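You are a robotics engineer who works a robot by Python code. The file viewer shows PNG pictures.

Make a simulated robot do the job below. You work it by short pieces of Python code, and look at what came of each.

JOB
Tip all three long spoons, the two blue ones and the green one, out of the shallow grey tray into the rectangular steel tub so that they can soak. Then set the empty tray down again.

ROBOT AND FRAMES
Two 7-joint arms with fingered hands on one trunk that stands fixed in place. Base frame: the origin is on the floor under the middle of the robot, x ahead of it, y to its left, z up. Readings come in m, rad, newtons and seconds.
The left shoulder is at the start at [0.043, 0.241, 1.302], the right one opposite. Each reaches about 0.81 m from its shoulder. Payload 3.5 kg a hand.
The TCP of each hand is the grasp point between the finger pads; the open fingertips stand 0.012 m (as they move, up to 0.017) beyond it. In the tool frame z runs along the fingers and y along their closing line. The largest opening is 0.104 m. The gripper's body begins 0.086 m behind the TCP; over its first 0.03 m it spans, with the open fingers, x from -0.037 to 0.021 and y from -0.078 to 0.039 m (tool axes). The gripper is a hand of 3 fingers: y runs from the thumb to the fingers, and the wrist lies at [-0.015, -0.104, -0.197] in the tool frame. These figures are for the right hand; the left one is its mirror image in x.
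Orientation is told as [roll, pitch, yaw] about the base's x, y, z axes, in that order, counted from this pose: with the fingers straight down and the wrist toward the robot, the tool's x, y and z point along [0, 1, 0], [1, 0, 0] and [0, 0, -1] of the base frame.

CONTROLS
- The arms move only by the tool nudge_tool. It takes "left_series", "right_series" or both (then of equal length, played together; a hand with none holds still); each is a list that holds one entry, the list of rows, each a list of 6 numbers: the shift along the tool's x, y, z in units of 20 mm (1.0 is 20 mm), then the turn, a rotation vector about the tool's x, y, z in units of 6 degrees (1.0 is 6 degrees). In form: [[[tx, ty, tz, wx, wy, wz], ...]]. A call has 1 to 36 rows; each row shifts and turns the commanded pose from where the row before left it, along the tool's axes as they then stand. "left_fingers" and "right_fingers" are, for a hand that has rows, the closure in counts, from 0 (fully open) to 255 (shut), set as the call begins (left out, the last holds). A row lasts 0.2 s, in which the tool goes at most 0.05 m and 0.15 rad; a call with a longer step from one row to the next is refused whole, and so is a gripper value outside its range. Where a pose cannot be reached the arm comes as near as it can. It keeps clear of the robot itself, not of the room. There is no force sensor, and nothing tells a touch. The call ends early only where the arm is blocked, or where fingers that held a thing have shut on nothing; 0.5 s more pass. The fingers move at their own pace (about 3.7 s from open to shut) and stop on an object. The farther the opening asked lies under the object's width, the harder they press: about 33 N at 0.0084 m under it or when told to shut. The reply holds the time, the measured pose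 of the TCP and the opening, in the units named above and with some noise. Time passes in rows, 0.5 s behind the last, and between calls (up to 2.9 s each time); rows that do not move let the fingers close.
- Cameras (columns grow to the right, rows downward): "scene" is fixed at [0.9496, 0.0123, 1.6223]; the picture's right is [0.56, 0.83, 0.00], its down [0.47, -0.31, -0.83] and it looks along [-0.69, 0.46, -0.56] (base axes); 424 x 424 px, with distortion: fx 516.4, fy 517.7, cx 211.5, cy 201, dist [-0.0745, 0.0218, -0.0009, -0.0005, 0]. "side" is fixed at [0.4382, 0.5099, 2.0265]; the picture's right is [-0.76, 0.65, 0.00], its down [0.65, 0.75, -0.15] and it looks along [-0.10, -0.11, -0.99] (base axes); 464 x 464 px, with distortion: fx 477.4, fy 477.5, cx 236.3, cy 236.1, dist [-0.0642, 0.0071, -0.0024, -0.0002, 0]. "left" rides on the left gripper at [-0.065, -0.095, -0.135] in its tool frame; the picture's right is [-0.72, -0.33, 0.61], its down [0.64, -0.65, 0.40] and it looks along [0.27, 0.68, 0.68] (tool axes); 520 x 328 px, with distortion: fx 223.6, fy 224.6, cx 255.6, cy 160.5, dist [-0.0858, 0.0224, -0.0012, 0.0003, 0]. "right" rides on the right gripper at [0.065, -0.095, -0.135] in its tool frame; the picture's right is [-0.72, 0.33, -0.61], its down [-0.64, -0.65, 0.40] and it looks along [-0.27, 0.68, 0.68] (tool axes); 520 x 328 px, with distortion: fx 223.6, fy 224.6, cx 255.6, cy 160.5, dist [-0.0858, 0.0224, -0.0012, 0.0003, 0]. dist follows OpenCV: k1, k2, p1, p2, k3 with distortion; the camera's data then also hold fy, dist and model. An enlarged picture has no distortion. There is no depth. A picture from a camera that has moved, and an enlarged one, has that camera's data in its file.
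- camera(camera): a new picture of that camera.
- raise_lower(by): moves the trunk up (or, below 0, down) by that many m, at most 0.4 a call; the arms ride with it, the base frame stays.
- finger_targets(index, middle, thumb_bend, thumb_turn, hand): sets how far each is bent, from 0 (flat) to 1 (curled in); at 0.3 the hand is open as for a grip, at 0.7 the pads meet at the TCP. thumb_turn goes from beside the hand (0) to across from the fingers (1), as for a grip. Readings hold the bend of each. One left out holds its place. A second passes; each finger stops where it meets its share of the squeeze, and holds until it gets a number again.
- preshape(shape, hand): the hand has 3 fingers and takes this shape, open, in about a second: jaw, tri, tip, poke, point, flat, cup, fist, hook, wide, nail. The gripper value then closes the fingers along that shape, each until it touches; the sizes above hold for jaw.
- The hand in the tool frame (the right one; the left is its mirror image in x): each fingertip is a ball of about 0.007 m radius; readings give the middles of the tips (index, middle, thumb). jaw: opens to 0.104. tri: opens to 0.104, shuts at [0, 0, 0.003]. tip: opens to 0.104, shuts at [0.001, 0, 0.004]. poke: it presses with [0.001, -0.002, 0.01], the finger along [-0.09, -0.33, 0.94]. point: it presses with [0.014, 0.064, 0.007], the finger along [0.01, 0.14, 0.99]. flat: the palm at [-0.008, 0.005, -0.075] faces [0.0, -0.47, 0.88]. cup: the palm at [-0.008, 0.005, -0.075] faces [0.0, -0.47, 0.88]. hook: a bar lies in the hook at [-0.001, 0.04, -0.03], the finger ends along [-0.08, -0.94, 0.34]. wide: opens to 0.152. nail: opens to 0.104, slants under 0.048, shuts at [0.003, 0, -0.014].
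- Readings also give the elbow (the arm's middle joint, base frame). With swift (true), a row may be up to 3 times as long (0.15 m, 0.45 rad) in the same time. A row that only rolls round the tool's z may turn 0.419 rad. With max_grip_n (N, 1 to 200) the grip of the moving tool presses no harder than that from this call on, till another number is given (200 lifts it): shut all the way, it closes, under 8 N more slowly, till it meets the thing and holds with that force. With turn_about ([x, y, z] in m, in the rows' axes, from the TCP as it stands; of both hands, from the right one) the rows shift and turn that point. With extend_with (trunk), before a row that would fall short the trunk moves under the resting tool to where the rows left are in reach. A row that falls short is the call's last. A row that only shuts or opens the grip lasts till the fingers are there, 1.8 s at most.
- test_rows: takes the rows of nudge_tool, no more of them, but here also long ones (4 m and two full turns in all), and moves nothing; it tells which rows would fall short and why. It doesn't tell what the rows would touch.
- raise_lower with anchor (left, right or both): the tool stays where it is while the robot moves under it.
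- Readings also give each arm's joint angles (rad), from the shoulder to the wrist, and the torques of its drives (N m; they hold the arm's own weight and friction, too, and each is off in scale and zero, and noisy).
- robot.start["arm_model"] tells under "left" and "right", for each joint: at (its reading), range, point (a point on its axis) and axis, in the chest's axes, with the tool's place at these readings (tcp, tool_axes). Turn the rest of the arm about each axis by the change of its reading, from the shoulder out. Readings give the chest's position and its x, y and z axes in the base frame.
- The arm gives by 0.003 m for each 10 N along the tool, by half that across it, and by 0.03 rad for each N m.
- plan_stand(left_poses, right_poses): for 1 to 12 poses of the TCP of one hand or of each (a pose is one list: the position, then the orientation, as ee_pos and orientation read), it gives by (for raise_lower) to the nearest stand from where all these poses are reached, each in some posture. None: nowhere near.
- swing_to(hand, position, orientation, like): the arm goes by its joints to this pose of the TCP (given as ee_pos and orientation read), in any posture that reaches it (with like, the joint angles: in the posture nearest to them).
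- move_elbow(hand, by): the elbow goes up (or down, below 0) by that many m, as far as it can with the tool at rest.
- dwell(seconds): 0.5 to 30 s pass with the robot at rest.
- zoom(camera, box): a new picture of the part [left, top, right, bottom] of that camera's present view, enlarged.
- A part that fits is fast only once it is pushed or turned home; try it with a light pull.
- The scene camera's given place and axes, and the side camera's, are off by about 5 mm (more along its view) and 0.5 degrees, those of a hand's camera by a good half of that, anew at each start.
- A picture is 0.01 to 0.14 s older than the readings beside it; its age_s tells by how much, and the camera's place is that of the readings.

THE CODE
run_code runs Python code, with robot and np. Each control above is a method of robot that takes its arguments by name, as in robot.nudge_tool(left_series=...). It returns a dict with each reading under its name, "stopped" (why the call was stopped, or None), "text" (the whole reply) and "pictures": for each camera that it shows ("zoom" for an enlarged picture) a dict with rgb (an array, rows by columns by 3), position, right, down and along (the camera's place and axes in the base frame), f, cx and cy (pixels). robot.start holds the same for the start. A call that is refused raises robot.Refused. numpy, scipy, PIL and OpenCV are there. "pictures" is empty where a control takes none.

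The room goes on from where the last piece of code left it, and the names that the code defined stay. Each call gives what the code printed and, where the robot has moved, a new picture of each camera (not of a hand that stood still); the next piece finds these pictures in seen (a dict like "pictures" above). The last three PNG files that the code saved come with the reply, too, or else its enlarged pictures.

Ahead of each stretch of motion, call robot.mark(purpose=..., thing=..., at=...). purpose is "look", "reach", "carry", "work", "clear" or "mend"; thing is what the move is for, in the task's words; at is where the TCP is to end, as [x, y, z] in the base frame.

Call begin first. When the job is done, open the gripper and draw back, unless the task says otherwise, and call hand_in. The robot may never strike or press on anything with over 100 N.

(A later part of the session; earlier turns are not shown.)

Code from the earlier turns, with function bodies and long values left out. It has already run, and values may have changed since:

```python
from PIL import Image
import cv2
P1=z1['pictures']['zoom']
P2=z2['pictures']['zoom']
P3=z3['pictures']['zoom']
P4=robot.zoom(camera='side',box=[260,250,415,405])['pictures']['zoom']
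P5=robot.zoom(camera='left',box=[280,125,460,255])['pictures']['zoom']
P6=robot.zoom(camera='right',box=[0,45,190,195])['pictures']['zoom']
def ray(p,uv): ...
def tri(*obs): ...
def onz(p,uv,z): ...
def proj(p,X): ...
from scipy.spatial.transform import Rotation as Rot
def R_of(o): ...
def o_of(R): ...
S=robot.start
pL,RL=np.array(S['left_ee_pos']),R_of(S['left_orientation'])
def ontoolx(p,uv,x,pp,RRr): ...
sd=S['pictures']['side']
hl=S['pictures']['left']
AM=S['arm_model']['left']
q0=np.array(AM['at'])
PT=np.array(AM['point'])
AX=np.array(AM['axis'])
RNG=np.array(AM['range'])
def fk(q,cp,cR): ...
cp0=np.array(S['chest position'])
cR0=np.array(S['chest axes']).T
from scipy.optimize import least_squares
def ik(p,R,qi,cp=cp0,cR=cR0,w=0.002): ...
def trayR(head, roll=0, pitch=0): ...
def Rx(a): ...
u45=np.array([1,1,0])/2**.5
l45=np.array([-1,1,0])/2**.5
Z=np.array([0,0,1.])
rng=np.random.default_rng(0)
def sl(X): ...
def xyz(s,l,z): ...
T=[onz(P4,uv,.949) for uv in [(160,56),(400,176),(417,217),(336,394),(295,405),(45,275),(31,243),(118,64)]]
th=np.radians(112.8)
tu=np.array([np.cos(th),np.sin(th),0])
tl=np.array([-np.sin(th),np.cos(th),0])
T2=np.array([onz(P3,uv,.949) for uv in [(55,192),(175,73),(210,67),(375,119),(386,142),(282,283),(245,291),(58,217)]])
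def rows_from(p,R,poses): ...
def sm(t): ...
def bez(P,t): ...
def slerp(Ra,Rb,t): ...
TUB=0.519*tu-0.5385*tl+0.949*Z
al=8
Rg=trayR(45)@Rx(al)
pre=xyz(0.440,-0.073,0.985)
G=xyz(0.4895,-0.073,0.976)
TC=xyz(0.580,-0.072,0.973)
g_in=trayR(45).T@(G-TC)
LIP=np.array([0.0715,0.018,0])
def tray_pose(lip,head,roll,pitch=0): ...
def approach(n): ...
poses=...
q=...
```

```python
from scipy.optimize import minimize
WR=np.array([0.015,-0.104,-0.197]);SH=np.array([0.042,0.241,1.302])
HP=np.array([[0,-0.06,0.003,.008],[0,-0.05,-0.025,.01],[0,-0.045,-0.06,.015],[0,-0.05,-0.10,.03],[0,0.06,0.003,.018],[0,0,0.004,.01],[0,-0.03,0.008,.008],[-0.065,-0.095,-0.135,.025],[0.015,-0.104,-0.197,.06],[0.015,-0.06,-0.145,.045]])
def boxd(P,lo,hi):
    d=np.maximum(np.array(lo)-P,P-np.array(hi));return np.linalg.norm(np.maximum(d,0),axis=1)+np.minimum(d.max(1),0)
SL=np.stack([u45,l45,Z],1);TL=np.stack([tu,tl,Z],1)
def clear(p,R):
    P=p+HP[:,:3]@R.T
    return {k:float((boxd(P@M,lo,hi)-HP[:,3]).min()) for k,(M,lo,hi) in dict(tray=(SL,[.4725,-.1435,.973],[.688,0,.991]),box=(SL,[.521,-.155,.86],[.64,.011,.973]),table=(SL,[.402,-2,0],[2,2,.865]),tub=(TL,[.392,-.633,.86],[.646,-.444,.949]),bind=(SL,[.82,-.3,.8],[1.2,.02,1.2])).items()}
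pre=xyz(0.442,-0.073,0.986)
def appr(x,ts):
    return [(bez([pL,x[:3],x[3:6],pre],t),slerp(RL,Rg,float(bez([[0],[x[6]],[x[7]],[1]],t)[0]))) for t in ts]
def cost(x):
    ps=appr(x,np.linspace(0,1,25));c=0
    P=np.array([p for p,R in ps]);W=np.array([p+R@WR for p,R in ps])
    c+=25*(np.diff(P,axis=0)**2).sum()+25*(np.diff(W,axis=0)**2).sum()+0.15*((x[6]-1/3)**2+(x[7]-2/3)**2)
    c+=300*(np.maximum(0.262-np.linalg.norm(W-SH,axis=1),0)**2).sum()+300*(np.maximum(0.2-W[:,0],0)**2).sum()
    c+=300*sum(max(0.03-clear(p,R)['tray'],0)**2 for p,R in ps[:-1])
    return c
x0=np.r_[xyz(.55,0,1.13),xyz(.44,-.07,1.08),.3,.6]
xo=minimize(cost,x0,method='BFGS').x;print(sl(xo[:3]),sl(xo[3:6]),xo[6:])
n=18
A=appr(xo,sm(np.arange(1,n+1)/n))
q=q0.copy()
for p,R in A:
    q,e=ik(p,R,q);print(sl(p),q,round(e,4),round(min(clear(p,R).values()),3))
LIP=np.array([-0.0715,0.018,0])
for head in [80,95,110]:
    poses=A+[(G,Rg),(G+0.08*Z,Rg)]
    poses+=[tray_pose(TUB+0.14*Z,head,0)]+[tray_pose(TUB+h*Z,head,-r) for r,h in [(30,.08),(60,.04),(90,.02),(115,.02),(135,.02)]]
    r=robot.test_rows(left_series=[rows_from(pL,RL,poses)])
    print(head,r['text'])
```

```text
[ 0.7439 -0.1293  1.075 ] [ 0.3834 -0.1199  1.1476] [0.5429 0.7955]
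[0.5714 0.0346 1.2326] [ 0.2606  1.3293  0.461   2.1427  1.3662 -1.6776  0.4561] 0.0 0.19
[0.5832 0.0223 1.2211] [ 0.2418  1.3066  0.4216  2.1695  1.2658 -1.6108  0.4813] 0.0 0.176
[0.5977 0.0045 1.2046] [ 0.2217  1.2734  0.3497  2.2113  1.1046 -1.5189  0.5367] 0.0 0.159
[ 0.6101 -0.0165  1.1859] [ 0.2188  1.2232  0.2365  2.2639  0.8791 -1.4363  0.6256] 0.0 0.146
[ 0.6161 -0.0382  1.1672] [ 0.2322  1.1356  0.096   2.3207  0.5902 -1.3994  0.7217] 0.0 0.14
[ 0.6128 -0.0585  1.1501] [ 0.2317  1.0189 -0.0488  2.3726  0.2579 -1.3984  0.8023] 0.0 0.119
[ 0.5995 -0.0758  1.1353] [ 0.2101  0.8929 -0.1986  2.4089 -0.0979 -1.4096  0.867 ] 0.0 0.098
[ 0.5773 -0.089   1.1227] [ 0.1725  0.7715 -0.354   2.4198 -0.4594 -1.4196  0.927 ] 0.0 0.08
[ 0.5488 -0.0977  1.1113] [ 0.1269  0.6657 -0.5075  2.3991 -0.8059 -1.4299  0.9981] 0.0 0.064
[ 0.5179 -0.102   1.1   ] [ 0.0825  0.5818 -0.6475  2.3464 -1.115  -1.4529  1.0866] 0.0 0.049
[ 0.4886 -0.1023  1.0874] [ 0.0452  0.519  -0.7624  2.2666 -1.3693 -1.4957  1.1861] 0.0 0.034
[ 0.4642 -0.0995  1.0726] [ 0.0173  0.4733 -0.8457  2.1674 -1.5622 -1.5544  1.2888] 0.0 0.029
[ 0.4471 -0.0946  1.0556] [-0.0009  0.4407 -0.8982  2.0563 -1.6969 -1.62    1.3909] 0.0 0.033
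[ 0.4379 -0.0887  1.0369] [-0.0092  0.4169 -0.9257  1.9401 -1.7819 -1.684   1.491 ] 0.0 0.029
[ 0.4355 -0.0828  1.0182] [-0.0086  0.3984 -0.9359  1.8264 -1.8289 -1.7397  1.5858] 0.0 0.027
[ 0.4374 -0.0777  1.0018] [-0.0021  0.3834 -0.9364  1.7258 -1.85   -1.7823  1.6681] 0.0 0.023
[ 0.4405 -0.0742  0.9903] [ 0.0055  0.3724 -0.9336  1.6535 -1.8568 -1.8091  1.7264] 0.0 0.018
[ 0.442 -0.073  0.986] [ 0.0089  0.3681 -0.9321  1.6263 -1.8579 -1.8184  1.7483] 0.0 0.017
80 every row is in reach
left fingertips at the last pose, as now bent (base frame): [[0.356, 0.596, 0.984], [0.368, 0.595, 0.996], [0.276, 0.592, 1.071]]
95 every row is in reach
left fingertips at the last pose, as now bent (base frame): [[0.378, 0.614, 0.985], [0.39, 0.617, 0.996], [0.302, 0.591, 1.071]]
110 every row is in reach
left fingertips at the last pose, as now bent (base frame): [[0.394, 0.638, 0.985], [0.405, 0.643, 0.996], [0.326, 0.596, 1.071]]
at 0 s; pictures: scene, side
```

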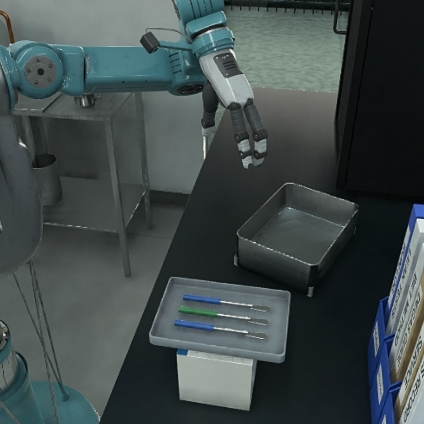

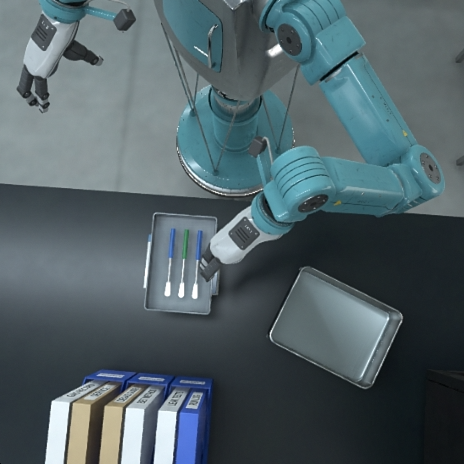

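```python
n=22
A=appr(xo,sm(np.arange(1,n+1)/n))
cur=[pL,RL]
def chk(rows):
    a=np.array(rows);return np.linalg.norm(a[:,:3],axis=1).max()*.02,np.radians(np.linalg.norm(a[:,3:],axis=1).max()*6)
def show(r):
    print('stopped',r['stopped'],'t',r['t'])
    for k in r:
        if k.startswith('left_') or k=='chest position': print(k,r[k])
    print('sl',sl(r['left_ee_pos']),'err',np.array(r['left_ee_pos'])-cur[0],Rot.from_matrix(cur[1].T@R_of(r['left_orientation'])).as_rotvec(degrees=True))
def go(poses,**kw):
    global last
    rows=rows_from(cur[0],cur[1],poses);print(chk(rows))
    r=robot.nudge_tool(left_series=[rows],**kw)
    cur[0],cur[1]=poses[-1];last=r;show(r);return r
t=robot.test_rows(left_series=[rows_from(pL,RL,A)])['text'];print(t)
if 'every row' in t:
    robot.mark(purpose='reach',thing='shallow grey tray',at=[float(x) for x in G])
    r=go(A,left_fingers=145)
```

```text
every row is in reach
left fingertips at the last pose, as now bent (base frame): [[0.376, 0.264, 1.043], [0.364, 0.277, 1.044], [0.359, 0.256, 0.927]]
(np.float64(0.02717329395638965), np.float64(0.11848558623723837))
stopped None t 4.7
left_ee_pos [0.3642, 0.2607, 0.9864]
left_orientation [-0.02, -1.437, 0.805]
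left_opening 0.0426
left_shape jaw
left_bend [0.53, 0.53, 0.54, 1.0]
left_fingertips [[-0.0061, 0.0294, 0.0047], [0.0115, 0.0288, 0.0038], [-0.0003, -0.0303, 0.0037]]
left_joint angles [-0.054, 0.318, -0.829, 1.623, -1.929, -1.74, 1.78]
left_joint torques [3.16, 0.03, 0.57, 3.56, -0.85, -0.19, 0.13]
left_elbow [0.0301, 0.3134, 1.0106]
chest position [0.0224, 0.0003, 1.3033]
sl [ 0.4419 -0.0732  0.9864] err [ 0.     -0.0002  0.0004] [-0.3355 -0.0333 -0.1497]
at 5 s; pictures: scene, left, side
```

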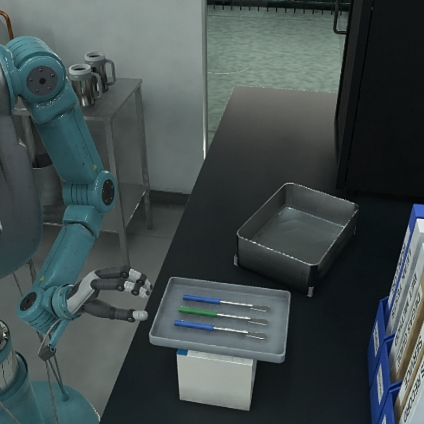

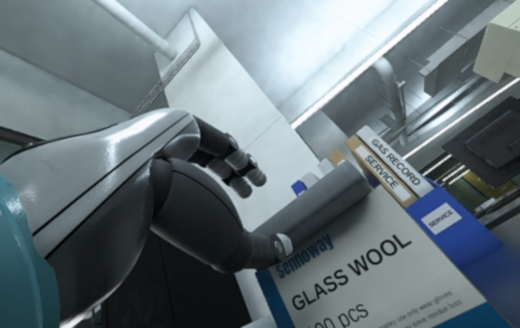

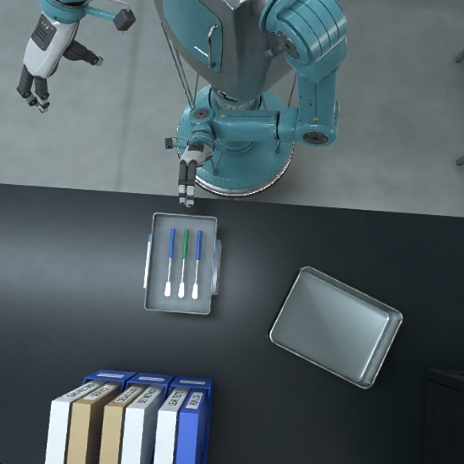

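```python
def rect(s0,s1,l0,l1,z): return [xyz(s0,l0,z),xyz(s1,l0,z),xyz(s1,l1,z),xyz(s0,l1,z)]
def draw(p,name,loops=(),pts=(),k=2):
    im=cv2.resize(np.ascontiguousarray(p['rgb']),None,fx=k,fy=k,interpolation=cv2.INTER_CUBIC)
    for L in loops:
        cv2.polylines(im,[np.round((proj(p,np.array(L))+.5)*k-.5).astype(np.int32)],True,(255,255,0),1,cv2.LINE_AA)
    for X in pts:
        cv2.circle(im,tuple(int(round(v)) for v in (proj(p,X)[0]+.5)*k-.5),3,(255,0,0),-1)
    Image.fromarray(im).save(name)
def tips(r): return np.array(r['left_ee_pos'])+np.array(r['left_fingertips'])@R_of(r['left_orientation']).T
Q1=robot.zoom(camera='scene',box=[80,250,190,360])['pictures']['zoom']
Q2=robot.zoom(camera='side',box=[140,145,235,240])['pictures']['zoom']
Q3=robot.zoom(camera='left',box=[140,110,400,300])['pictures']['zoom']
for p,nm in [(Q1,'a.png'),(Q2,'b.png'),(Q3,'c.png')]:
    draw(p,nm,[rect(.4725,.688,-.1435,-.0005,.991),rect(.4725,.688,-.1435,-.0005,.973),rect(.521,.64,-.154,.01,.973)],tips(last))
```

```text
at 5 s; pictures: a.png, b.png, c.png
```

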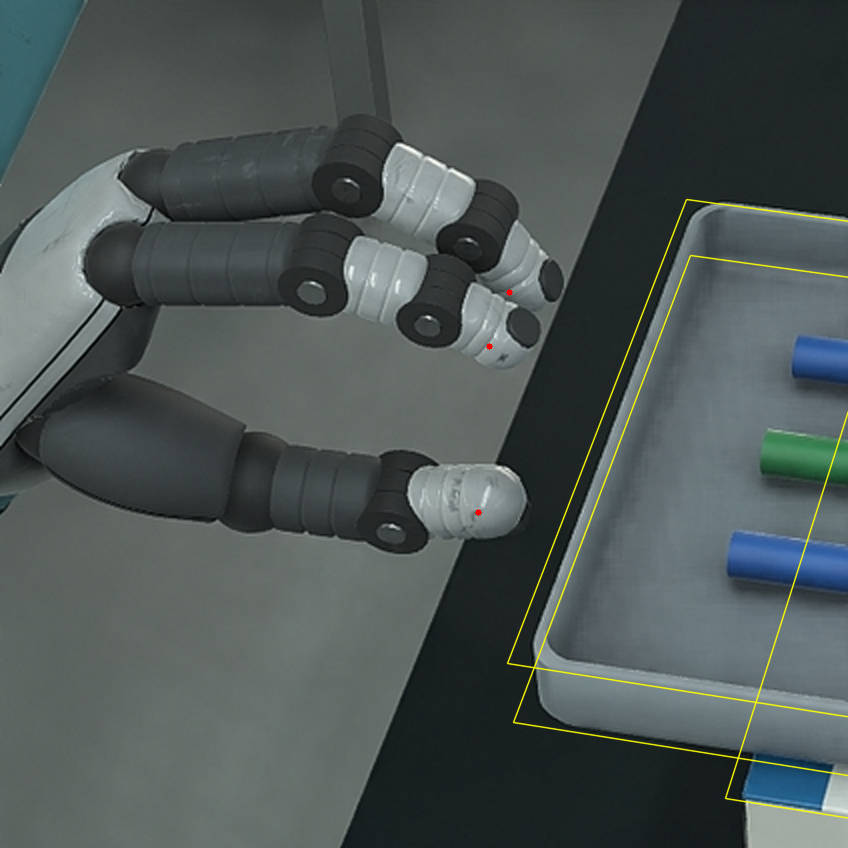

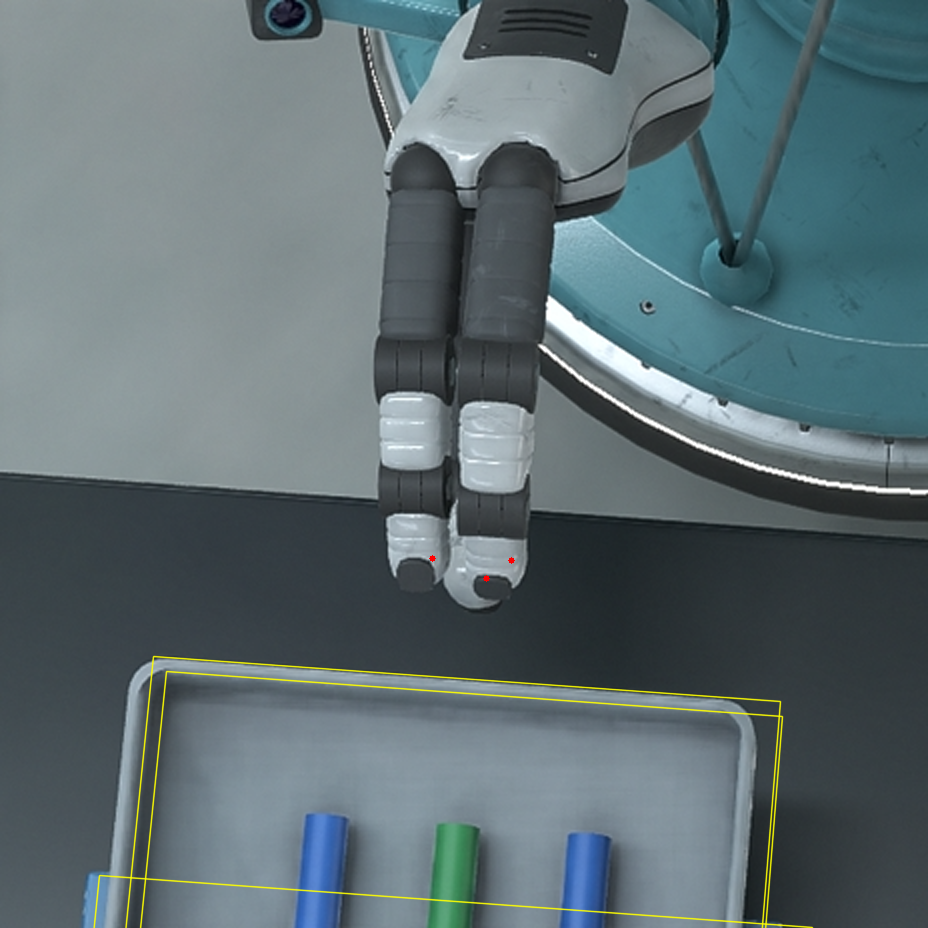

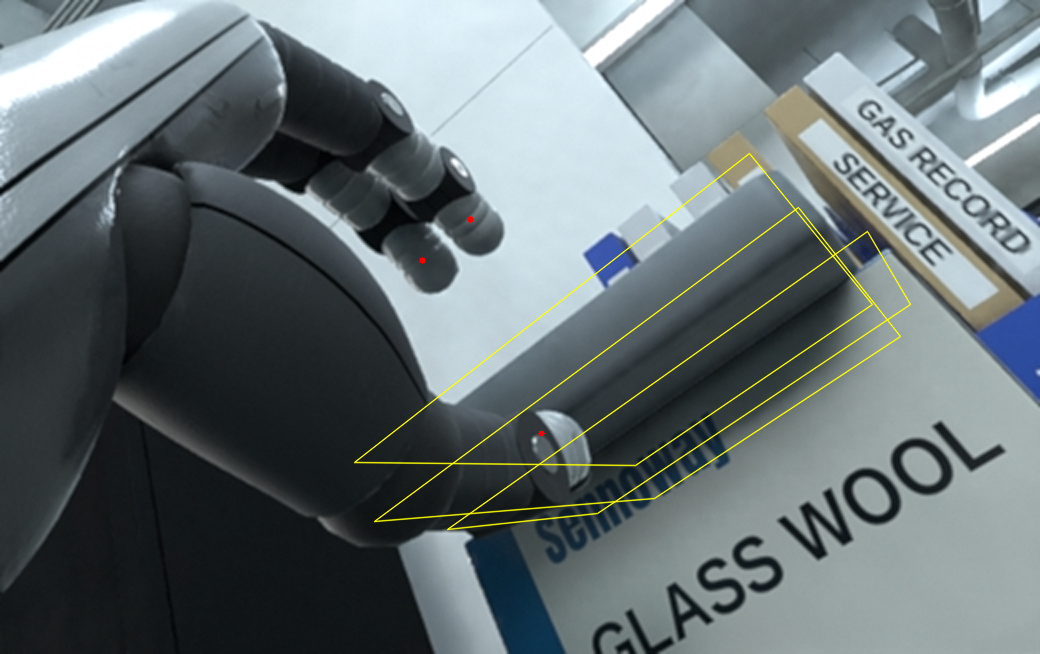

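```python
pm,Rm=np.array(last['left_ee_pos']),R_of(last['left_orientation'])
h=lambda a,b:((a+.5)/2-.5,(b+.5)/2-.5)
for nme,obs in dict(iPIP=[(Q1,h(311,292)),(Q3,h(392,105)),(Q2,h(375,367))],iDIP=[(Q1,h(427,325)),(Q3,h(458,168)),(Q2,h(379,490))],
   itip=[(Q1,h(509,336)),(Q3,h(479,230)),(Q2,h(417,565))],mtip=[(Q1,h(530,280)),(Q3,h(431,266)),(Q2,h(494,570))],
   thIP=[(Q1,h(391,533)),(Q3,h(541,455))],thtip=[(Q1,h(491,501)),(Q2,h(476,577))],
   mPIP=[(Q1,h(346,189)),(Q2,h(455,372))],mDIP=[(Q1,h(467,247)),(Q2,h(457,510))],iMCP=[(Q1,h(125,263)),(Q2,h(424,178))],mMCP=[(Q1,h(160,178)),(Q2,h(517,180))]).items():
    X,e=tri(*obs);print(nme,Rm.T@(X-pm),e)
for nme,uv,x in [('iPIP',(392,105),-.019),('iDIP',(458,168),-.016),('itip',(479,230),-.006),('thIP',(541,455),-.011)]:
    print(nme,ontoolx(Q3,h(*uv),x,pm,Rm))
for nme,uv,x in [('thMCP',(252,480),0),('thIP',(391,533),-.011),('thtip',(491,501),0),('thCMC',(50,435),0)]:
    print(nme,ontoolx(Q1,h(*uv),x,pm,Rm))
def ons(p,uv,s):
    o,d=ray(p,uv);return sl(o+d*(s-o@u45)/(d@u45))
print(ons(Q3,h(460,401),.4725),ons(Q3,h(700,220),.4725),ons(Q3,h(888,250),.521),ons(Q3,h(467,546),.521))
X,e=tri((Q3,h(888,250)),(P1,(104,247)),(P2,(108,127)),(P6,(211,236)));print(sl(X),e)
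X,e=tri((Q3,h(467,546)),(P5,(311,271)));print(sl(X),e)
```

```text
iPIP [-0.0174  0.0427 -0.0331] [0.0017, 0.0026, 0.0034]
iDIP [-0.015   0.0381 -0.0073] [0.002, 0.0026, 0.0031]
itip [-0.0061  0.0308  0.0082] [0.0023, 0.0026, 0.0033]
mtip [0.0111 0.0313 0.0078] [0.0022, 0.0024, 0.0031]
thIP [-0.0055 -0.0405 -0.014 ] [0.0019, 0.0019]
thtip [-0.0018 -0.0239  0.0055] [0.0014, 0.0014]
mPIP [-0.0001  0.0599 -0.0321] [0.0013, 0.0013]
mDIP [ 0.0012  0.05   -0.0041] [0.0004, 0.0004]
iMCP [-0.013   0.0355 -0.0771] [0.0017, 0.0017]
mMCP [ 0.0082  0.0414 -0.0773] [0.0016, 0.0016]
iPIP [-0.019   0.0333 -0.0373]
iDIP [-0.016   0.0307 -0.0113]
itip [-0.006   0.0267  0.0071]
thIP [-0.011  -0.0455 -0.0219]
thMCP [ 0.     -0.0384 -0.0498]
thIP [-0.011  -0.0315 -0.0132]
thtip [ 0.     -0.0259  0.0065]
thCMC [ 0.     -0.04   -0.0985]
[ 0.4725 -0.0417  0.9857] [ 0.4725 -0.1242  0.9849] [ 0.521  -0.1544  0.9657] [0.521  0.0053 0.9649]
[ 0.5227 -0.1546  0.9689] [0.0027, 0.0033, 0.0039, 0.0005]
[0.5204 0.0067 0.9646] [0.0015, 0.0015]
at 5 s; pictures: none, as the robot has not moved
```

```python
OBS=dict(
 nr=[(P1,(38,199)),(P2,(130,48)),(P5,(414,42)),(P6,(195,280))],
 fr=[(P1,(370,250)),(P2,(92,404)),(P5,(105,53)),(P6,(190,64))],
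 fl=[(P1,(384,91)),(P2,(332,420)),(P5,(72,205))],
 nl=[(P1,(89,55)),(P2,(359,65)),(P5,(408,266))],
 s1=[(P1,(100,167)),(P2,(199,105)),(P5,(351,111)),(P6,(116,247))],s1b=[(P1,(327,201)),(P2,(176,357)),(P5,(134,105)),(P6,(121,89))],
 s2=[(P1,(110,135)),(P2,(249,109)),(P5,(348,155)),(P6,(54,247))],s2b=[(P1,(331,167)),(P2,(227,360)),(P5,(128,139)),(P6,(68,80))],
 s3=[(P1,(121,104)),(P2,(299,113)),(P5,(345,201))],s3b=[(P1,(334,134)),(P2,(278,364)),(P5,(121,174))],
 b1=[(Q3,h(888,250)),(P1,(104,247)),(P2,(108,127)),(P6,(211,236))],
 b2=[(P1,(292,274)),(P2,(89,324)),(P6,(207,120))],
 b3=[(Q3,h(467,546)),(P5,(311,271))],
 t1=[(P3,(48,207)),(P4,(128,52))],t2=[(P3,(268,294)),(P4,(31,262))],t3=[(P3,(388,132)),(P4,(321,409))],t4=[(P3,(190,66)),(P4,(418,190))],
 iPIP=[(Q1,h(311,292)),(Q3,h(392,105)),(Q2,h(375,367))],iDIP=[(Q1,h(427,325)),(Q3,h(458,168)),(Q2,h(379,490))],
 itip=[(Q1,h(509,336)),(Q3,h(479,230)),(Q2,h(417,565))],mtip=[(Q1,h(530,280)),(Q3,h(431,266)),(Q2,h(494,570))],
 thIP=[(Q1,h(391,533)),(Q3,h(541,455))],thtip=[(Q1,h(491,501)),(Q2,h(476,577))],
 mPIP=[(Q1,h(346,189)),(Q2,h(455,372))],mDIP=[(Q1,h(467,247)),(Q2,h(457,510))],iMCP=[(Q1,h(125,263)),(Q2,h(424,178))],mMCP=[(Q1,h(160,178)),(Q2,h(517,180))])
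cid={id(P1):0,id(P3):0,id(Q1):0,id(P2):1,id(P4):1,id(Q2):1,id(P5):2,id(Q3):2,id(P6):3}
def corr(p,d):
    C=np.stack([p['right'],p['down'],p['along']],1);C2=C@Rot.from_rotvec(d[3:]).as_matrix()
    q=dict(p);q['position']=p['position']+C@d[:3];q['right'],q['down'],q['along']=C2.T;return q
names=list(OBS);X0=np.array([tri(*OBS[k])[0] for k in names])
sig=np.array([[.004,.004,.007,.007,.007,.007]]*2+[[.0025,.0025,.004,.004,.004,.004]]*2)
ft=np.array(last['left_fingertips'])
def res(x):
    D=x[:24].reshape(4,6);X=x[24:].reshape(-1,3);r=[(D/sig).ravel()]
    for k,Xi in zip(names,X):
        for p,uv in OBS[k]:
            o,d=ray(corr(p,D[cid[id(p)]]),uv);r.append(np.cross(Xi-o,d)/0.0008)
    for i,k in enumerate(['itip','mtip','thtip']):
        r.append((Rm.T@(X[names.index(k)]-pm)-ft[i]-[0,0,.002])/np.array([.001,.0015,.003]))
    return np.concatenate(r)
so=least_squares(res,np.r_[np.zeros(24),X0.ravel()],loss='soft_l1',x_scale=0.005)
D=so.x[:24].reshape(4,6);print(D)
for k,X in zip(names,so.x[24:].reshape(-1,3)): print(k,sl(X),Rm.T@(X-pm) if names.index(k)>16 else X)
```

```text
[[-0.0024  0.0011  0.003  -0.0029  0.0008  0.0036]
 [ 0.0011 -0.0001 -0.0015 -0.0011  0.0022 -0.0033]
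 [-0.0007 -0.0016  0.0028 -0.0003 -0.0014 -0.0002]
 [ 0.0004  0.001  -0.0008  0.0006  0.0004 -0.0008]]
nr [ 0.4755 -0.1422  0.9889] [0.4368 0.2356 0.9889]
fr [ 0.6877 -0.1424  0.9898] [0.587  0.3856 0.9898]
fl [ 0.6866 -0.0029  0.9896] [0.4876 0.4835 0.9896]
nl [ 0.4744 -0.0043  0.988 ] [0.3385 0.3325 0.988 ]
s1 [ 0.5061 -0.0987  0.9794] [0.4277 0.288  0.9794]
s1b [ 0.657  -0.0981  0.977 ] [0.5339 0.3952 0.977 ]
s2 [ 0.5059 -0.0686  0.9789] [0.4063 0.3092 0.9789]
s2b [ 0.6567 -0.0679  0.9767] [0.5124 0.4163 0.9767]
s3 [ 0.5057 -0.0385  0.9781] [0.3848 0.3304 0.9781]
s3b [ 0.6563 -0.0376  0.9767] [0.4907 0.4374 0.9767]
b1 [ 0.522  -0.1541  0.9688] [0.4781 0.2601 0.9688]
b2 [ 0.6417 -0.1535  0.9701] [0.5622 0.3452 0.9701]
b3 [0.5221 0.0062 0.968 ] [0.3648 0.3736 0.968 ]
t1 [0.5663 0.2009 0.9423] [0.2584 0.5425 0.9423]
t2 [0.7328 0.1365 0.938 ] [0.4216 0.6147 0.938 ]
t3 [0.825  0.3623 0.9348] [0.3272 0.8396 0.9348]
t4 [0.6568 0.4307 0.937 ] [0.1598 0.769  0.937 ]
iPIP [ 0.4136 -0.0903  1.0312] [-0.0172  0.0406 -0.034 ]
iDIP [ 0.4386 -0.0878  1.0237] [-0.0148  0.0365 -0.0082]
itip [ 0.4531 -0.0791  1.0147] [-0.006   0.0296  0.0074]
mtip [ 0.4528 -0.0618  1.0151] [0.0113 0.03   0.0069]
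thIP [ 0.4208 -0.0812  0.9491] [-0.0079 -0.0398 -0.0159]
thtip [ 0.4425 -0.0731  0.9555] [ 0.0002 -0.0305  0.0047]
mPIP [ 0.4163 -0.0711  1.0441] [ 0.0019  0.0538 -0.033 ]
mDIP [ 0.4428 -0.0698  1.0304] [ 0.0033  0.0437 -0.0049]
iMCP [ 0.3683 -0.0842  1.0263] [-0.0112  0.0297 -0.0782]
mMCP [ 0.3689 -0.0629  1.0319] [ 0.0102  0.0354 -0.0784]
at 5 s; pictures: none, as the robot has not moved
```

```python
al=12;Rg2=trayR(45)@Rx(al)
G=xyz(0.488,-0.073,0.9725)
robot.mark(purpose='reach',thing='shallow grey tray',at=[float(x) for x in G])
n=6
ps=[(bez([pre,xyz(.472,-.073,.982),G],sm(t)),slerp(Rg,Rg2,sm(t))) for t in np.arange(1,n+1)/n]
r=go(ps)
Q0=robot.zoom(camera='scene',box=[110,265,220,375])['pictures']['zoom']
if r['stopped'] is None and np.linalg.norm(np.array(r['left_ee_pos'])-G)<0.003:
    r=go([(G,Rg2)],left_fingers=255)
Q1b=robot.zoom(camera='scene',box=[110,265,220,375])['pictures']['zoom']
Q3b=robot.zoom(camera='left',box=[160,60,480,300])['pictures']['zoom']
```

```text
(np.float64(0.012241581786113703), np.float64(0.01680687427846391))
stopped None t 6.4
left_ee_pos [0.3973, 0.2933, 0.9714]
left_orientation [-0.014, -1.362, 0.799]
left_opening 0.0426
left_shape jaw
left_bend [0.53, 0.53, 0.54, 1.0]
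left_fingertips [[-0.0061, 0.0294, 0.0047], [0.0115, 0.0288, 0.0038], [-0.0003, -0.0303, 0.0037]]
left_joint angles [-0.014, 0.353, -0.766, 1.6, -1.798, -1.66, 1.831]
left_joint torques [4.16, 1.74, 0.97, 3.79, -0.78, -0.1, 0.08]
left_elbow [0.039, 0.3282, 1.0128]
chest position [0.0223, 0.0003, 1.3033]
sl [ 0.4883 -0.0735  0.9714] err [ 0.0006 -0.0001 -0.0011] [-0.038  -0.0398 -0.1615]
(np.float64(0.0), np.float64(1.8544261785314032e-17))
stopped None t 8.7
left_ee_pos [0.3973, 0.2936, 0.9718]
left_orientation [-0.01, -1.361, 0.795]
left_opening 0.0021
left_shape jaw
left_bend [0.71, 0.7, 0.7, 1.0]
left_fingertips [[-0.0067, 0.0081, 0.0025], [0.01, 0.0064, 0.0041], [-0.0012, -0.006, 0.0027]]
left_joint angles [-0.014, 0.353, -0.766, 1.604, -1.796, -1.658, 1.827]
left_joint torques [2.7, 1.11, 0.3, 3.44, -0.67, 0.02, 0.12]
left_elbow [0.039, 0.3282, 1.0128]
chest position [0.0222, 0.0003, 1.3034]
sl [ 0.4885 -0.0733  0.9718] err [ 0.0006  0.0002 -0.0007] [ 0.0199 -0.0349 -0.1146]
at 9 s; pictures: scene, left, side, 036_zoom.png, 038_zoom.png, 039_zoom.png
```

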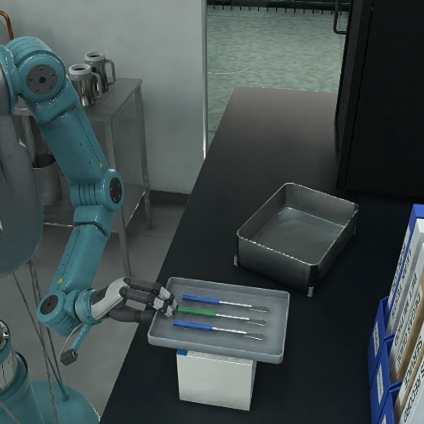

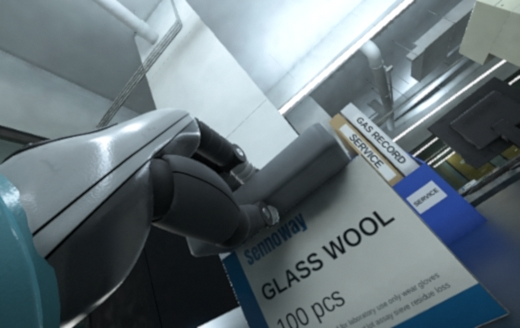

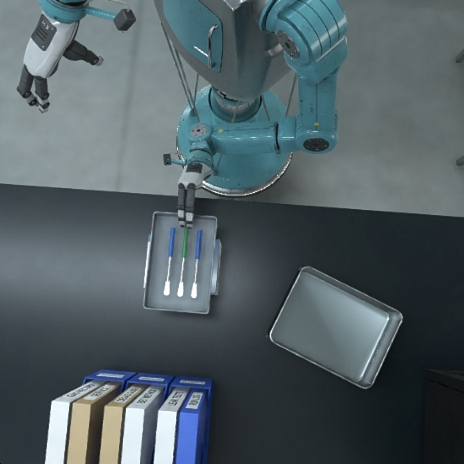

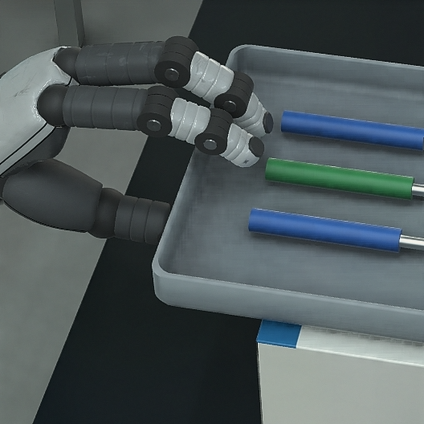

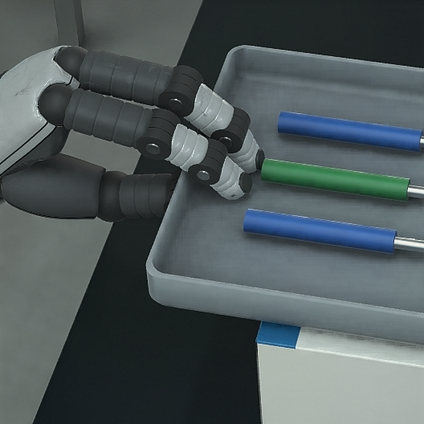

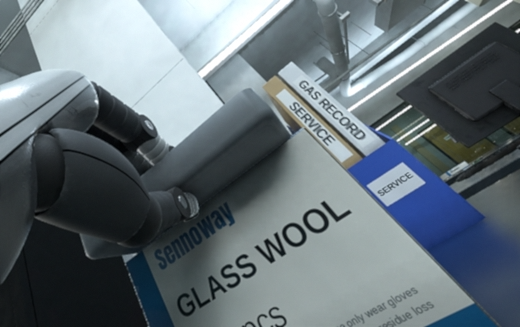

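```python
TC=xyz(0.578,-0.074,0.970)
g_in=trayR(45).T@(G-TC)
TUB=np.array([0.294,0.689,0.946])
robot.mark(purpose='carry',thing='shallow grey tray with the spoons',at=[0.27,0.59,1.08])
G1=G+xyz(0,0.008,0.055)
n=6
r=go([(bez([G,G+0.03*Z,G1],sm(t)),Rg2) for t in np.arange(1,n+1)/n])
Q1c=robot.zoom(camera='scene',box=[120,215,310,405])['pictures']['zoom']
Q2c=robot.zoom(camera='side',box=[120,195,245,320])['pictures']['zoom']
Q3c=robot.zoom(camera='left',box=[160,60,480,300])['pictures']['zoom']
def tray_loops(c,Rt):
    return [[c+Rt@np.array([a*.0715,y,b*.1077]) for a,b in [(-1,-1),(1,-1),(1,1),(-1,1)]] for y in (0,.018)]
def tray_now(r):
    Rt=R_of(r['left_orientation'])@Rx(-al);return np.array(r['left_ee_pos'])-Rt@g_in,Rt
for p,nm,i in [(Q1c,'a.png',0),(Q2c,'b.png',1),(Q3c,'c.png',2)]:
    draw(corr(p,D[i]),nm,tray_loops(*tray_now(last)),tips(last))
```

```text
(np.float64(0.013609307841144407), np.float64(0.0))
stopped None t 10.2
left_ee_pos [0.39, 0.2988, 1.0284]
left_orientation [-0.014, -1.355, 0.8]
left_opening 0.0014
left_shape jaw
left_bend [0.71, 0.7, 0.7, 1.0]
left_fingertips [[-0.0069, 0.0062, 0.0021], [0.0123, 0.0061, 0.004], [0.0001, -0.0063, 0.0029]]
left_joint angles [-0.061, 0.426, -0.735, 1.871, -1.775, -1.607, 1.648]
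left_joint torques [3.7, 2.65, 1.48, 4.37, -1.6, -0.18, 0.08]
left_elbow [0.0295, 0.3471, 1.0182]
chest position [0.0225, 0.0003, 1.3033]
sl [ 0.4871 -0.0645  1.0284] err [-0.001  -0.0003  0.0009] [ 0.363   0.0156 -0.1791]
at 10 s; pictures: scene, left, side, a.png, b.png, c.png
```

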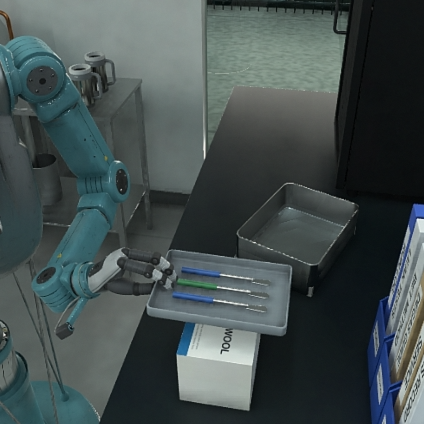

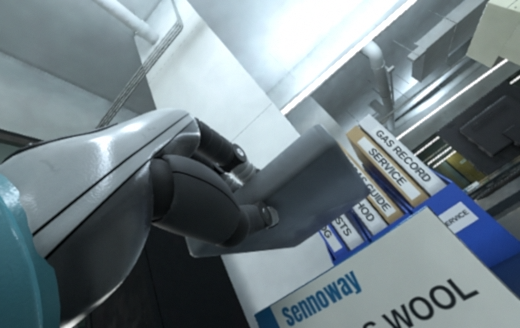

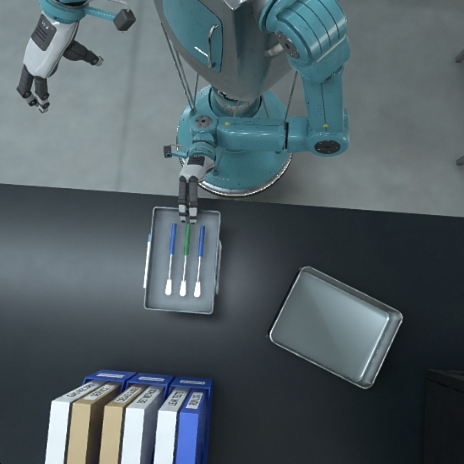

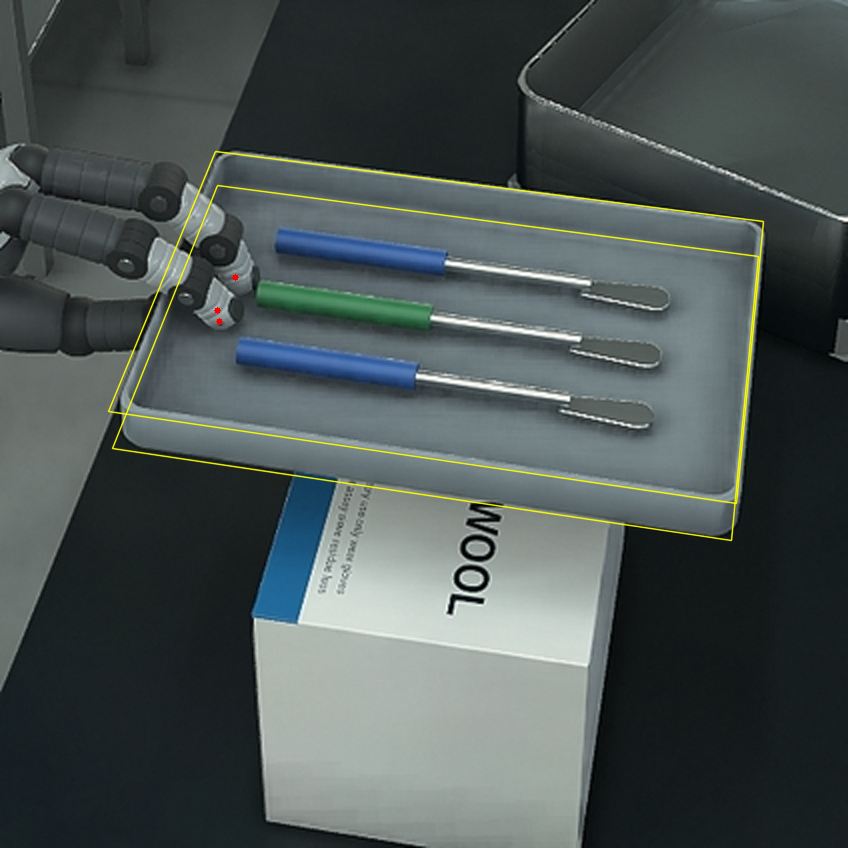

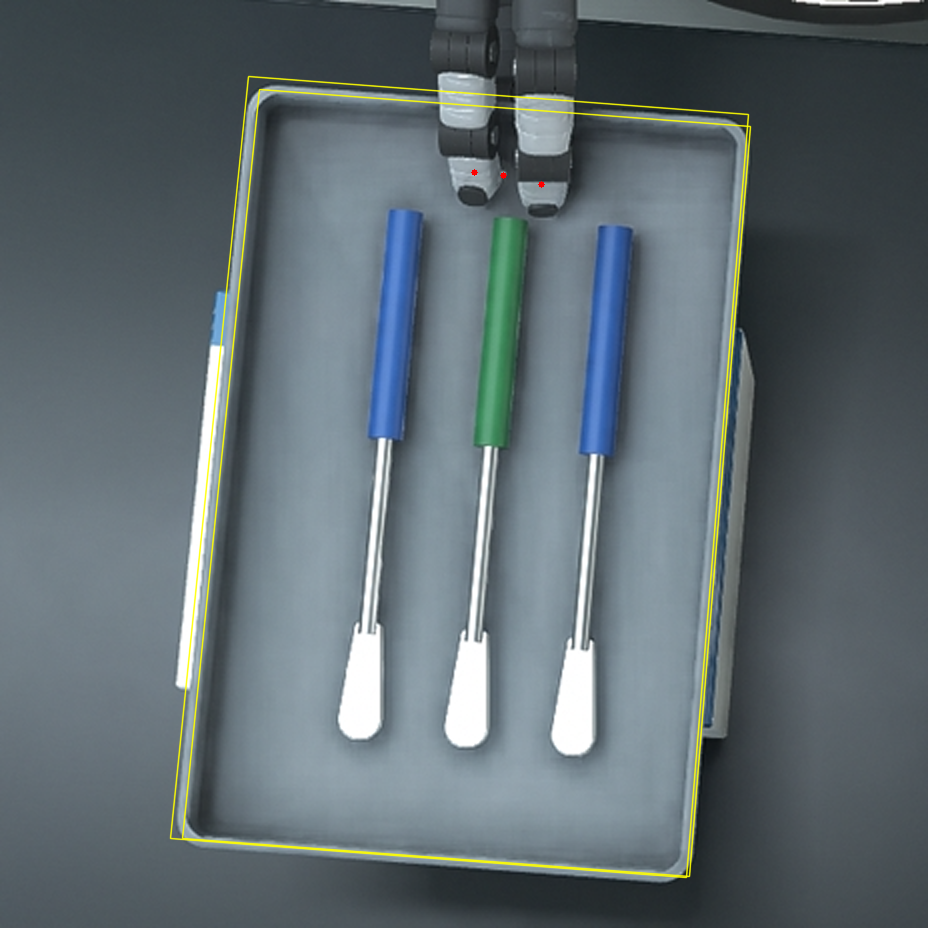

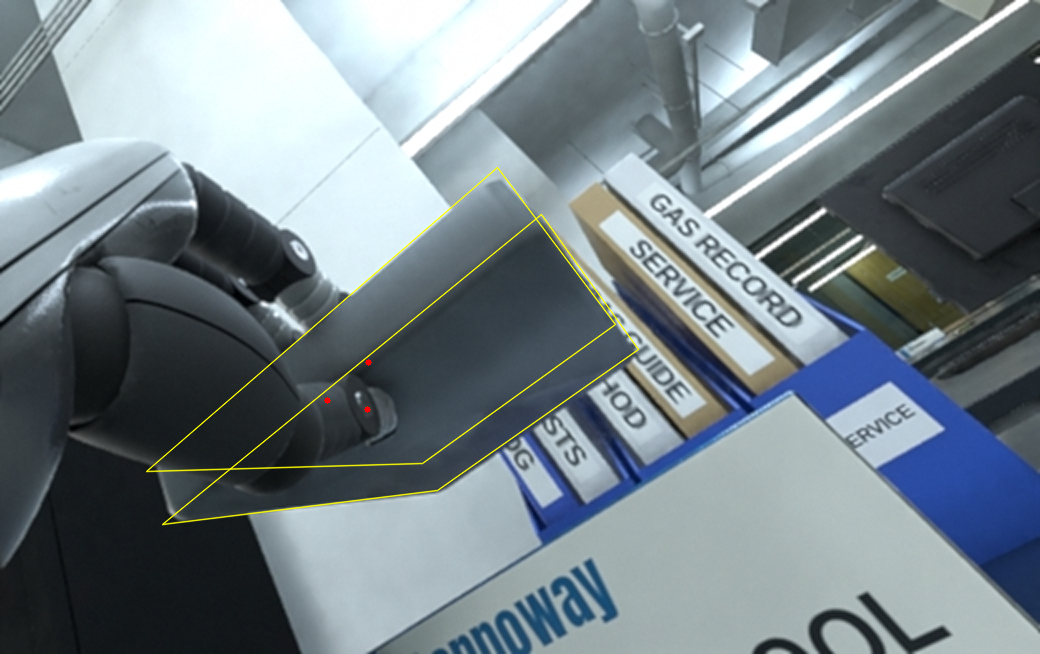

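```python
LIP=np.array([-0.0715,0.018,0.015])
c,Rt=G1-trayR(45)@g_in,trayR(45)
lip0=c+Rt@LIP
HEAD=95
hl_=np.array([-np.sin(np.radians(HEAD)),np.cos(np.radians(HEAD)),0])
LP=TUB+0.012*hl_
OB=dict(box=(SL,[.521,-.155,.86],[.642,.011,.972]),table=(SL,[.402,-2,0],[2,2,.865]),tub=(TL,[.392,-.633,.86],[.65,-.444,.949]),bind=(SL,[.82,-.3,.8],[1.2,.02,1.2]),black=(SL,[.77,.5,.8],[1.3,1,1.5]))
TPts=np.array([[a*.0715,y,b*.1077] for a in np.linspace(-1,1,5) for b in np.linspace(-1,1,7) for y in (0,.018)])
HP2=np.array([[0,-0.008,0.003,.009],[0,-0.022,-0.018,.011],[0,-0.03,-0.06,.015],[0,-0.05,-0.10,.03],[-.008,0.03,-0.034,.012],[-.012,.03,-.08,.018],[-0.065,-0.1,-0.14,.028],[0.015,-0.104,-0.197,.058],[0.015,-0.06,-0.145,.045]])
def report(poses,q):
    for p,R in poses:
        q,e=ik(p,R,q);pts=fk(q,cp0,cR0)[2]
        P=np.r_[p+HP2[:,:3]@R.T,np.linspace(pts[3],pts[5],8)];rad=np.r_[HP2[:,3],[.05]*8]
        Rt=R@Rx(-al);TP=p-Rt@g_in+TPts@Rt.T
        print(p,q.round(2),round(e,3),'arm',{k:round(float((boxd(P@M,lo,hi)-rad).min()),3) for k,(M,lo,hi) in list(OB.items())[:3]},'tray',{k:round(float(boxd(TP@M,lo,hi).min()),3) for k,(M,lo,hi) in OB.items() if k!='table'})
def ramp(t,a,b): return sm(np.clip((t-a)/(b-a),0,1))
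n=26
C=[]
for t in np.arange(1,n+1)/n:
    a=ramp(t,0,.68);b=ramp(t,.5,1)
    lip=bez([lip0,lip0+xyz(0,.05,.05),LP+xyz(-.02,-.10,.145),LP+0.135*Z-0.03*hl_],a)+b*(-0.085*Z+0.03*hl_)
    C.append(tray_pose(lip,45+(HEAD-45)*ramp(t,.12,.75),-60*b,8*ramp(t,.35,.7)))
report(C,np.array(last['left_joint angles']))
rows=rows_from(*cur,C);print(chk(rows))
print(robot.test_rows(left_series=[rows_from(*cur,C+[tray_pose(LP+.025*Z,HEAD,-r_,5) for r_ in (80,100,120,140)])])['text'])
```

```text
[0.39   0.3001 1.0289] [-0.06  0.43 -0.73  1.87 -1.78 -1.61  1.65] 0.0 arm {'box': 0.049, 'table': 0.091, 'tub': 0.248} tray {'box': 0.054, 'tub': 0.148, 'bind': 0.134, 'black': 0.5}
[0.3869 0.3036 1.0326] [-0.07  0.44 -0.73  1.9  -1.78 -1.61  1.64] 0.0 arm {'box': 0.052, 'table': 0.094, 'tub': 0.248} tray {'box': 0.058, 'tub': 0.147, 'bind': 0.134, 'black': 0.496}
[0.3811 0.3108 1.0381] [-0.09  0.47 -0.72  1.94 -1.77 -1.61  1.63] 0.0 arm {'box': 0.056, 'table': 0.098, 'tub': 0.247} tray {'box': 0.064, 'tub': 0.143, 'bind': 0.133, 'black': 0.486}
[0.3724 0.3219 1.0445] [-0.13  0.51 -0.7   1.98 -1.76 -1.61  1.63] 0.0 arm {'box': 0.061, 'table': 0.102, 'tub': 0.245} tray {'box': 0.07, 'tub': 0.135, 'bind': 0.131, 'black': 0.471}
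[0.3606 0.337  1.0511] [-0.16  0.55 -0.68  2.03 -1.75 -1.63  1.62] 0.0 arm {'box': 0.066, 'table': 0.106, 'tub': 0.231} tray {'box': 0.077, 'tub': 0.125, 'bind': 0.127, 'black': 0.447}
[0.3459 0.3566 1.0573] [-0.21  0.59 -0.64  2.08 -1.73 -1.66  1.61] 0.0 arm {'box': 0.071, 'table': 0.108, 'tub': 0.212} tray {'box': 0.083, 'tub': 0.116, 'bind': 0.121, 'black': 0.416}
[0.3288 0.3808 1.0626] [-0.27  0.63 -0.59  2.12 -1.71 -1.71  1.61] 0.0 arm {'box': 0.076, 'table': 0.11, 'tub': 0.189} tray {'box': 0.088, 'tub': 0.112, 'bind': 0.113, 'black': 0.378}
[0.3104 0.4088 1.0666] [-0.34  0.68 -0.53  2.15 -1.68 -1.76  1.62] 0.0 arm {'box': 0.089, 'table': 0.11, 'tub': 0.164} tray {'box': 0.092, 'tub': 0.115, 'bind': 0.105, 'black': 0.334}
[0.2919 0.439  1.0694] [-0.4   0.72 -0.45  2.17 -1.64 -1.81  1.65] 0.0 arm {'box': 0.11, 'table': 0.109, 'tub': 0.141} tray {'box': 0.097, 'tub': 0.118, 'bind': 0.113, 'black': 0.289}
[0.2747 0.4695 1.0712] [-0.47  0.76 -0.37  2.18 -1.58 -1.85  1.67] 0.0 arm {'box': 0.1, 'table': 0.11, 'tub': 0.122} tray {'box': 0.11, 'tub': 0.119, 'bind': 0.141, 'black': 0.244}
[0.26   0.4984 1.0729] [-0.52  0.78 -0.28  2.18 -1.51 -1.89  1.69] 0.0 arm {'box': 0.087, 'table': 0.108, 'tub': 0.109} tray {'box': 0.13, 'tub': 0.118, 'bind': 0.177, 'black': 0.204}
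[0.2488 0.524  1.0743] [-0.55  0.79 -0.2   2.18 -1.43 -1.91  1.69] 0.0 arm {'box': 0.078, 'table': 0.107, 'tub': 0.103} tray {'box': 0.15, 'tub': 0.116, 'bind': 0.211, 'black': 0.171}
[0.2416 0.5451 1.0755] [-0.56  0.8  -0.13  2.17 -1.36 -1.92  1.68] 0.0 arm {'box': 0.072, 'table': 0.108, 'tub': 0.101} tray {'box': 0.168, 'tub': 0.113, 'bind': 0.234, 'black': 0.146}
[0.2374 0.5613 1.0766] [-0.54  0.79 -0.08  2.16 -1.3  -1.94  1.63] 0.0 arm {'box': 0.069, 'table': 0.111, 'tub': 0.102} tray {'box': 0.181, 'tub': 0.108, 'bind': 0.248, 'black': 0.131}
[0.2353 0.5726 1.0772] [-0.52  0.8  -0.05  2.15 -1.25 -1.94  1.56] 0.0 arm {'box': 0.068, 'table': 0.117, 'tub': 0.103} tray {'box': 0.189, 'tub': 0.101, 'bind': 0.255, 'black': 0.123}
[0.2346 0.5795 1.0776] [-0.5   0.81 -0.04  2.15 -1.21 -1.95  1.47] 0.0 arm {'box': 0.067, 'table': 0.122, 'tub': 0.104} tray {'box': 0.193, 'tub': 0.093, 'bind': 0.257, 'black': 0.12}
[0.2348 0.5827 1.0778] [-0.49  0.82 -0.03  2.15 -1.17 -1.96  1.36] 0.0 arm {'box': 0.067, 'table': 0.124, 'tub': 0.104} tray {'box': 0.194, 'tub': 0.083, 'bind': 0.258, 'black': 0.118}
[0.2356 0.5824 1.0774] [-0.48  0.84 -0.04  2.16 -1.14 -1.97  1.25] 0.0 arm {'box': 0.068, 'table': 0.121, 'tub': 0.105} tray {'box': 0.192, 'tub': 0.074, 'bind': 0.257, 'black': 0.118}
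[0.2358 0.5823 1.0764] [-0.49  0.87 -0.05  2.18 -1.1  -1.96  1.15] 0.0 arm {'box': 0.071, 'table': 0.116, 'tub': 0.105} tray {'box': 0.19, 'tub': 0.066, 'bind': 0.258, 'black': 0.119}
[0.2352 0.5833 1.075 ] [-0.52  0.91 -0.04  2.2  -1.05 -1.95  1.07] 0.0 arm {'box': 0.08, 'table': 0.112, 'tub': 0.102} tray {'box': 0.19, 'tub': 0.057, 'bind': 0.261, 'black': 0.117}
[0.2354 0.5844 1.0733] [-0.56  0.94 -0.03  2.22 -1.   -1.94  0.99] 0.0 arm {'box': 0.088, 'table': 0.109, 'tub': 0.101} tray {'box': 0.19, 'tub': 0.049, 'bind': 0.264, 'black': 0.116}
[0.2364 0.5854 1.0713] [-0.58  0.97 -0.02  2.23 -0.94 -1.92  0.92] 0.0 arm {'box': 0.096, 'table': 0.107, 'tub': 0.1} tray {'box': 0.188, 'tub': 0.041, 'bind': 0.268, 'black': 0.113}
[0.2378 0.5863 1.0691] [-0.6   1.   -0.01  2.24 -0.9  -1.91  0.86] 0.0 arm {'box': 0.103, 'table': 0.105, 'tub': 0.1} tray {'box': 0.188, 'tub': 0.035, 'bind': 0.27, 'black': 0.11}
[0.2394 0.5871 1.0671] [-0.61  1.02 -0.01  2.25 -0.86 -1.9   0.81] 0.0 arm {'box': 0.108, 'table': 0.105, 'tub': 0.101} tray {'box': 0.188, 'tub': 0.03, 'bind': 0.272, 'black': 0.109}
[0.2405 0.5875 1.0657] [-0.61  1.03 -0.01  2.25 -0.83 -1.89  0.77] 0.0 arm {'box': 0.111, 'table': 0.104, 'tub': 0.101} tray {'box': 0.187, 'tub': 0.026, 'bind': 0.274, 'black': 0.108}
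[0.241  0.5877 1.0651] [-0.61  1.04 -0.01  2.25 -0.82 -1.89  0.76] 0.0 arm {'box': 0.112, 'table': 0.104, 'tub': 0.101} tray {'box': 0.187, 'tub': 0.025, 'bind': 0.274, 'black': 0.108}
(np.float64(0.03552272691597819), np.float64(0.12028282748722233))
every row is in reach
left fingertips at the last pose, as now bent (base frame): [[0.334, 0.595, 1.029], [0.348, 0.599, 1.041], [0.331, 0.594, 1.043]]
at 10 s; pictures: scene, side
```

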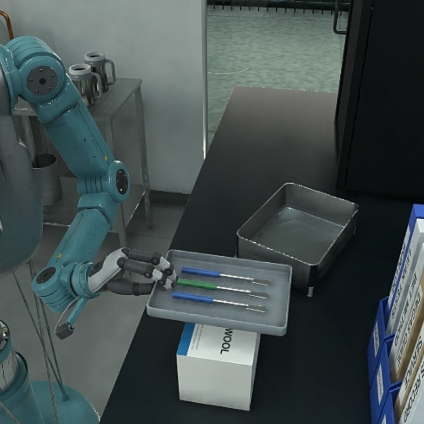

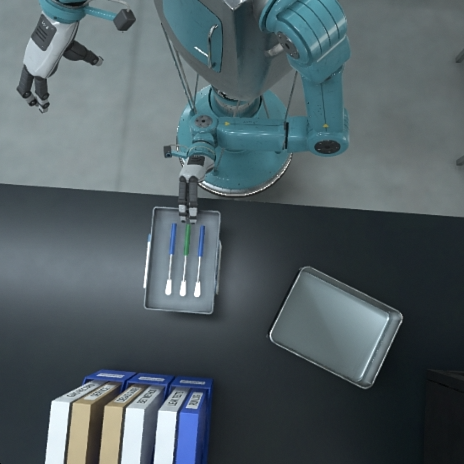

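```python
robot.mark(purpose='carry',thing='shallow grey tray with the spoons',at=[float(x) for x in C[-1][0]])
r=go(C)
def look(bs=[200,95,380,275],bd=[255,240,425,410]):
    a=robot.zoom(camera='scene',box=bs)['pictures']['zoom']
    b=robot.zoom(camera='side',box=bd)['pictures']['zoom']
    c=robot.zoom(camera='left',box=[160,60,480,300])['pictures']['zoom']
    for p,nm,i in [(a,'a.png',0),(b,'b.png',1),(c,'c.png',2)]:
        draw(corr(p,D[i]),nm,tray_loops(*tray_now(last)),tips(last))
    return a,b,c
LK=look()
```

```text
(np.float64(0.03552272691597819), np.float64(0.12028282748722233))
stopped None t 15.9
left_ee_pos [0.2408, 0.5878, 1.0639]
left_orientation [1.295, -0.47, 0.398]
left_opening 0.0015
left_shape jaw
left_bend [0.71, 0.69, 0.7, 1.0]
left_fingertips [[-0.0046, 0.0056, 0.0015], [0.0098, 0.0072, 0.0048], [0.0, -0.0069, 0.002]]
left_joint angles [-0.586, 0.731, 0.147, 2.25, -0.986, -1.623, 0.562]
left_joint torques [0.23, 7.18, 4.28, 3.67, -1.56, 0.03, 0.01]
left_elbow [-0.0687, 0.4432, 1.1118]
chest position [0.0234, -0.0003, 1.3044]
sl [0.5859 0.2454 1.0639] err [-0.0002  0.0001 -0.0012] [-0.0575 -0.2783  0.1826]
at 16 s; pictures: scene, left, side, a.png, b.png, c.png
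```

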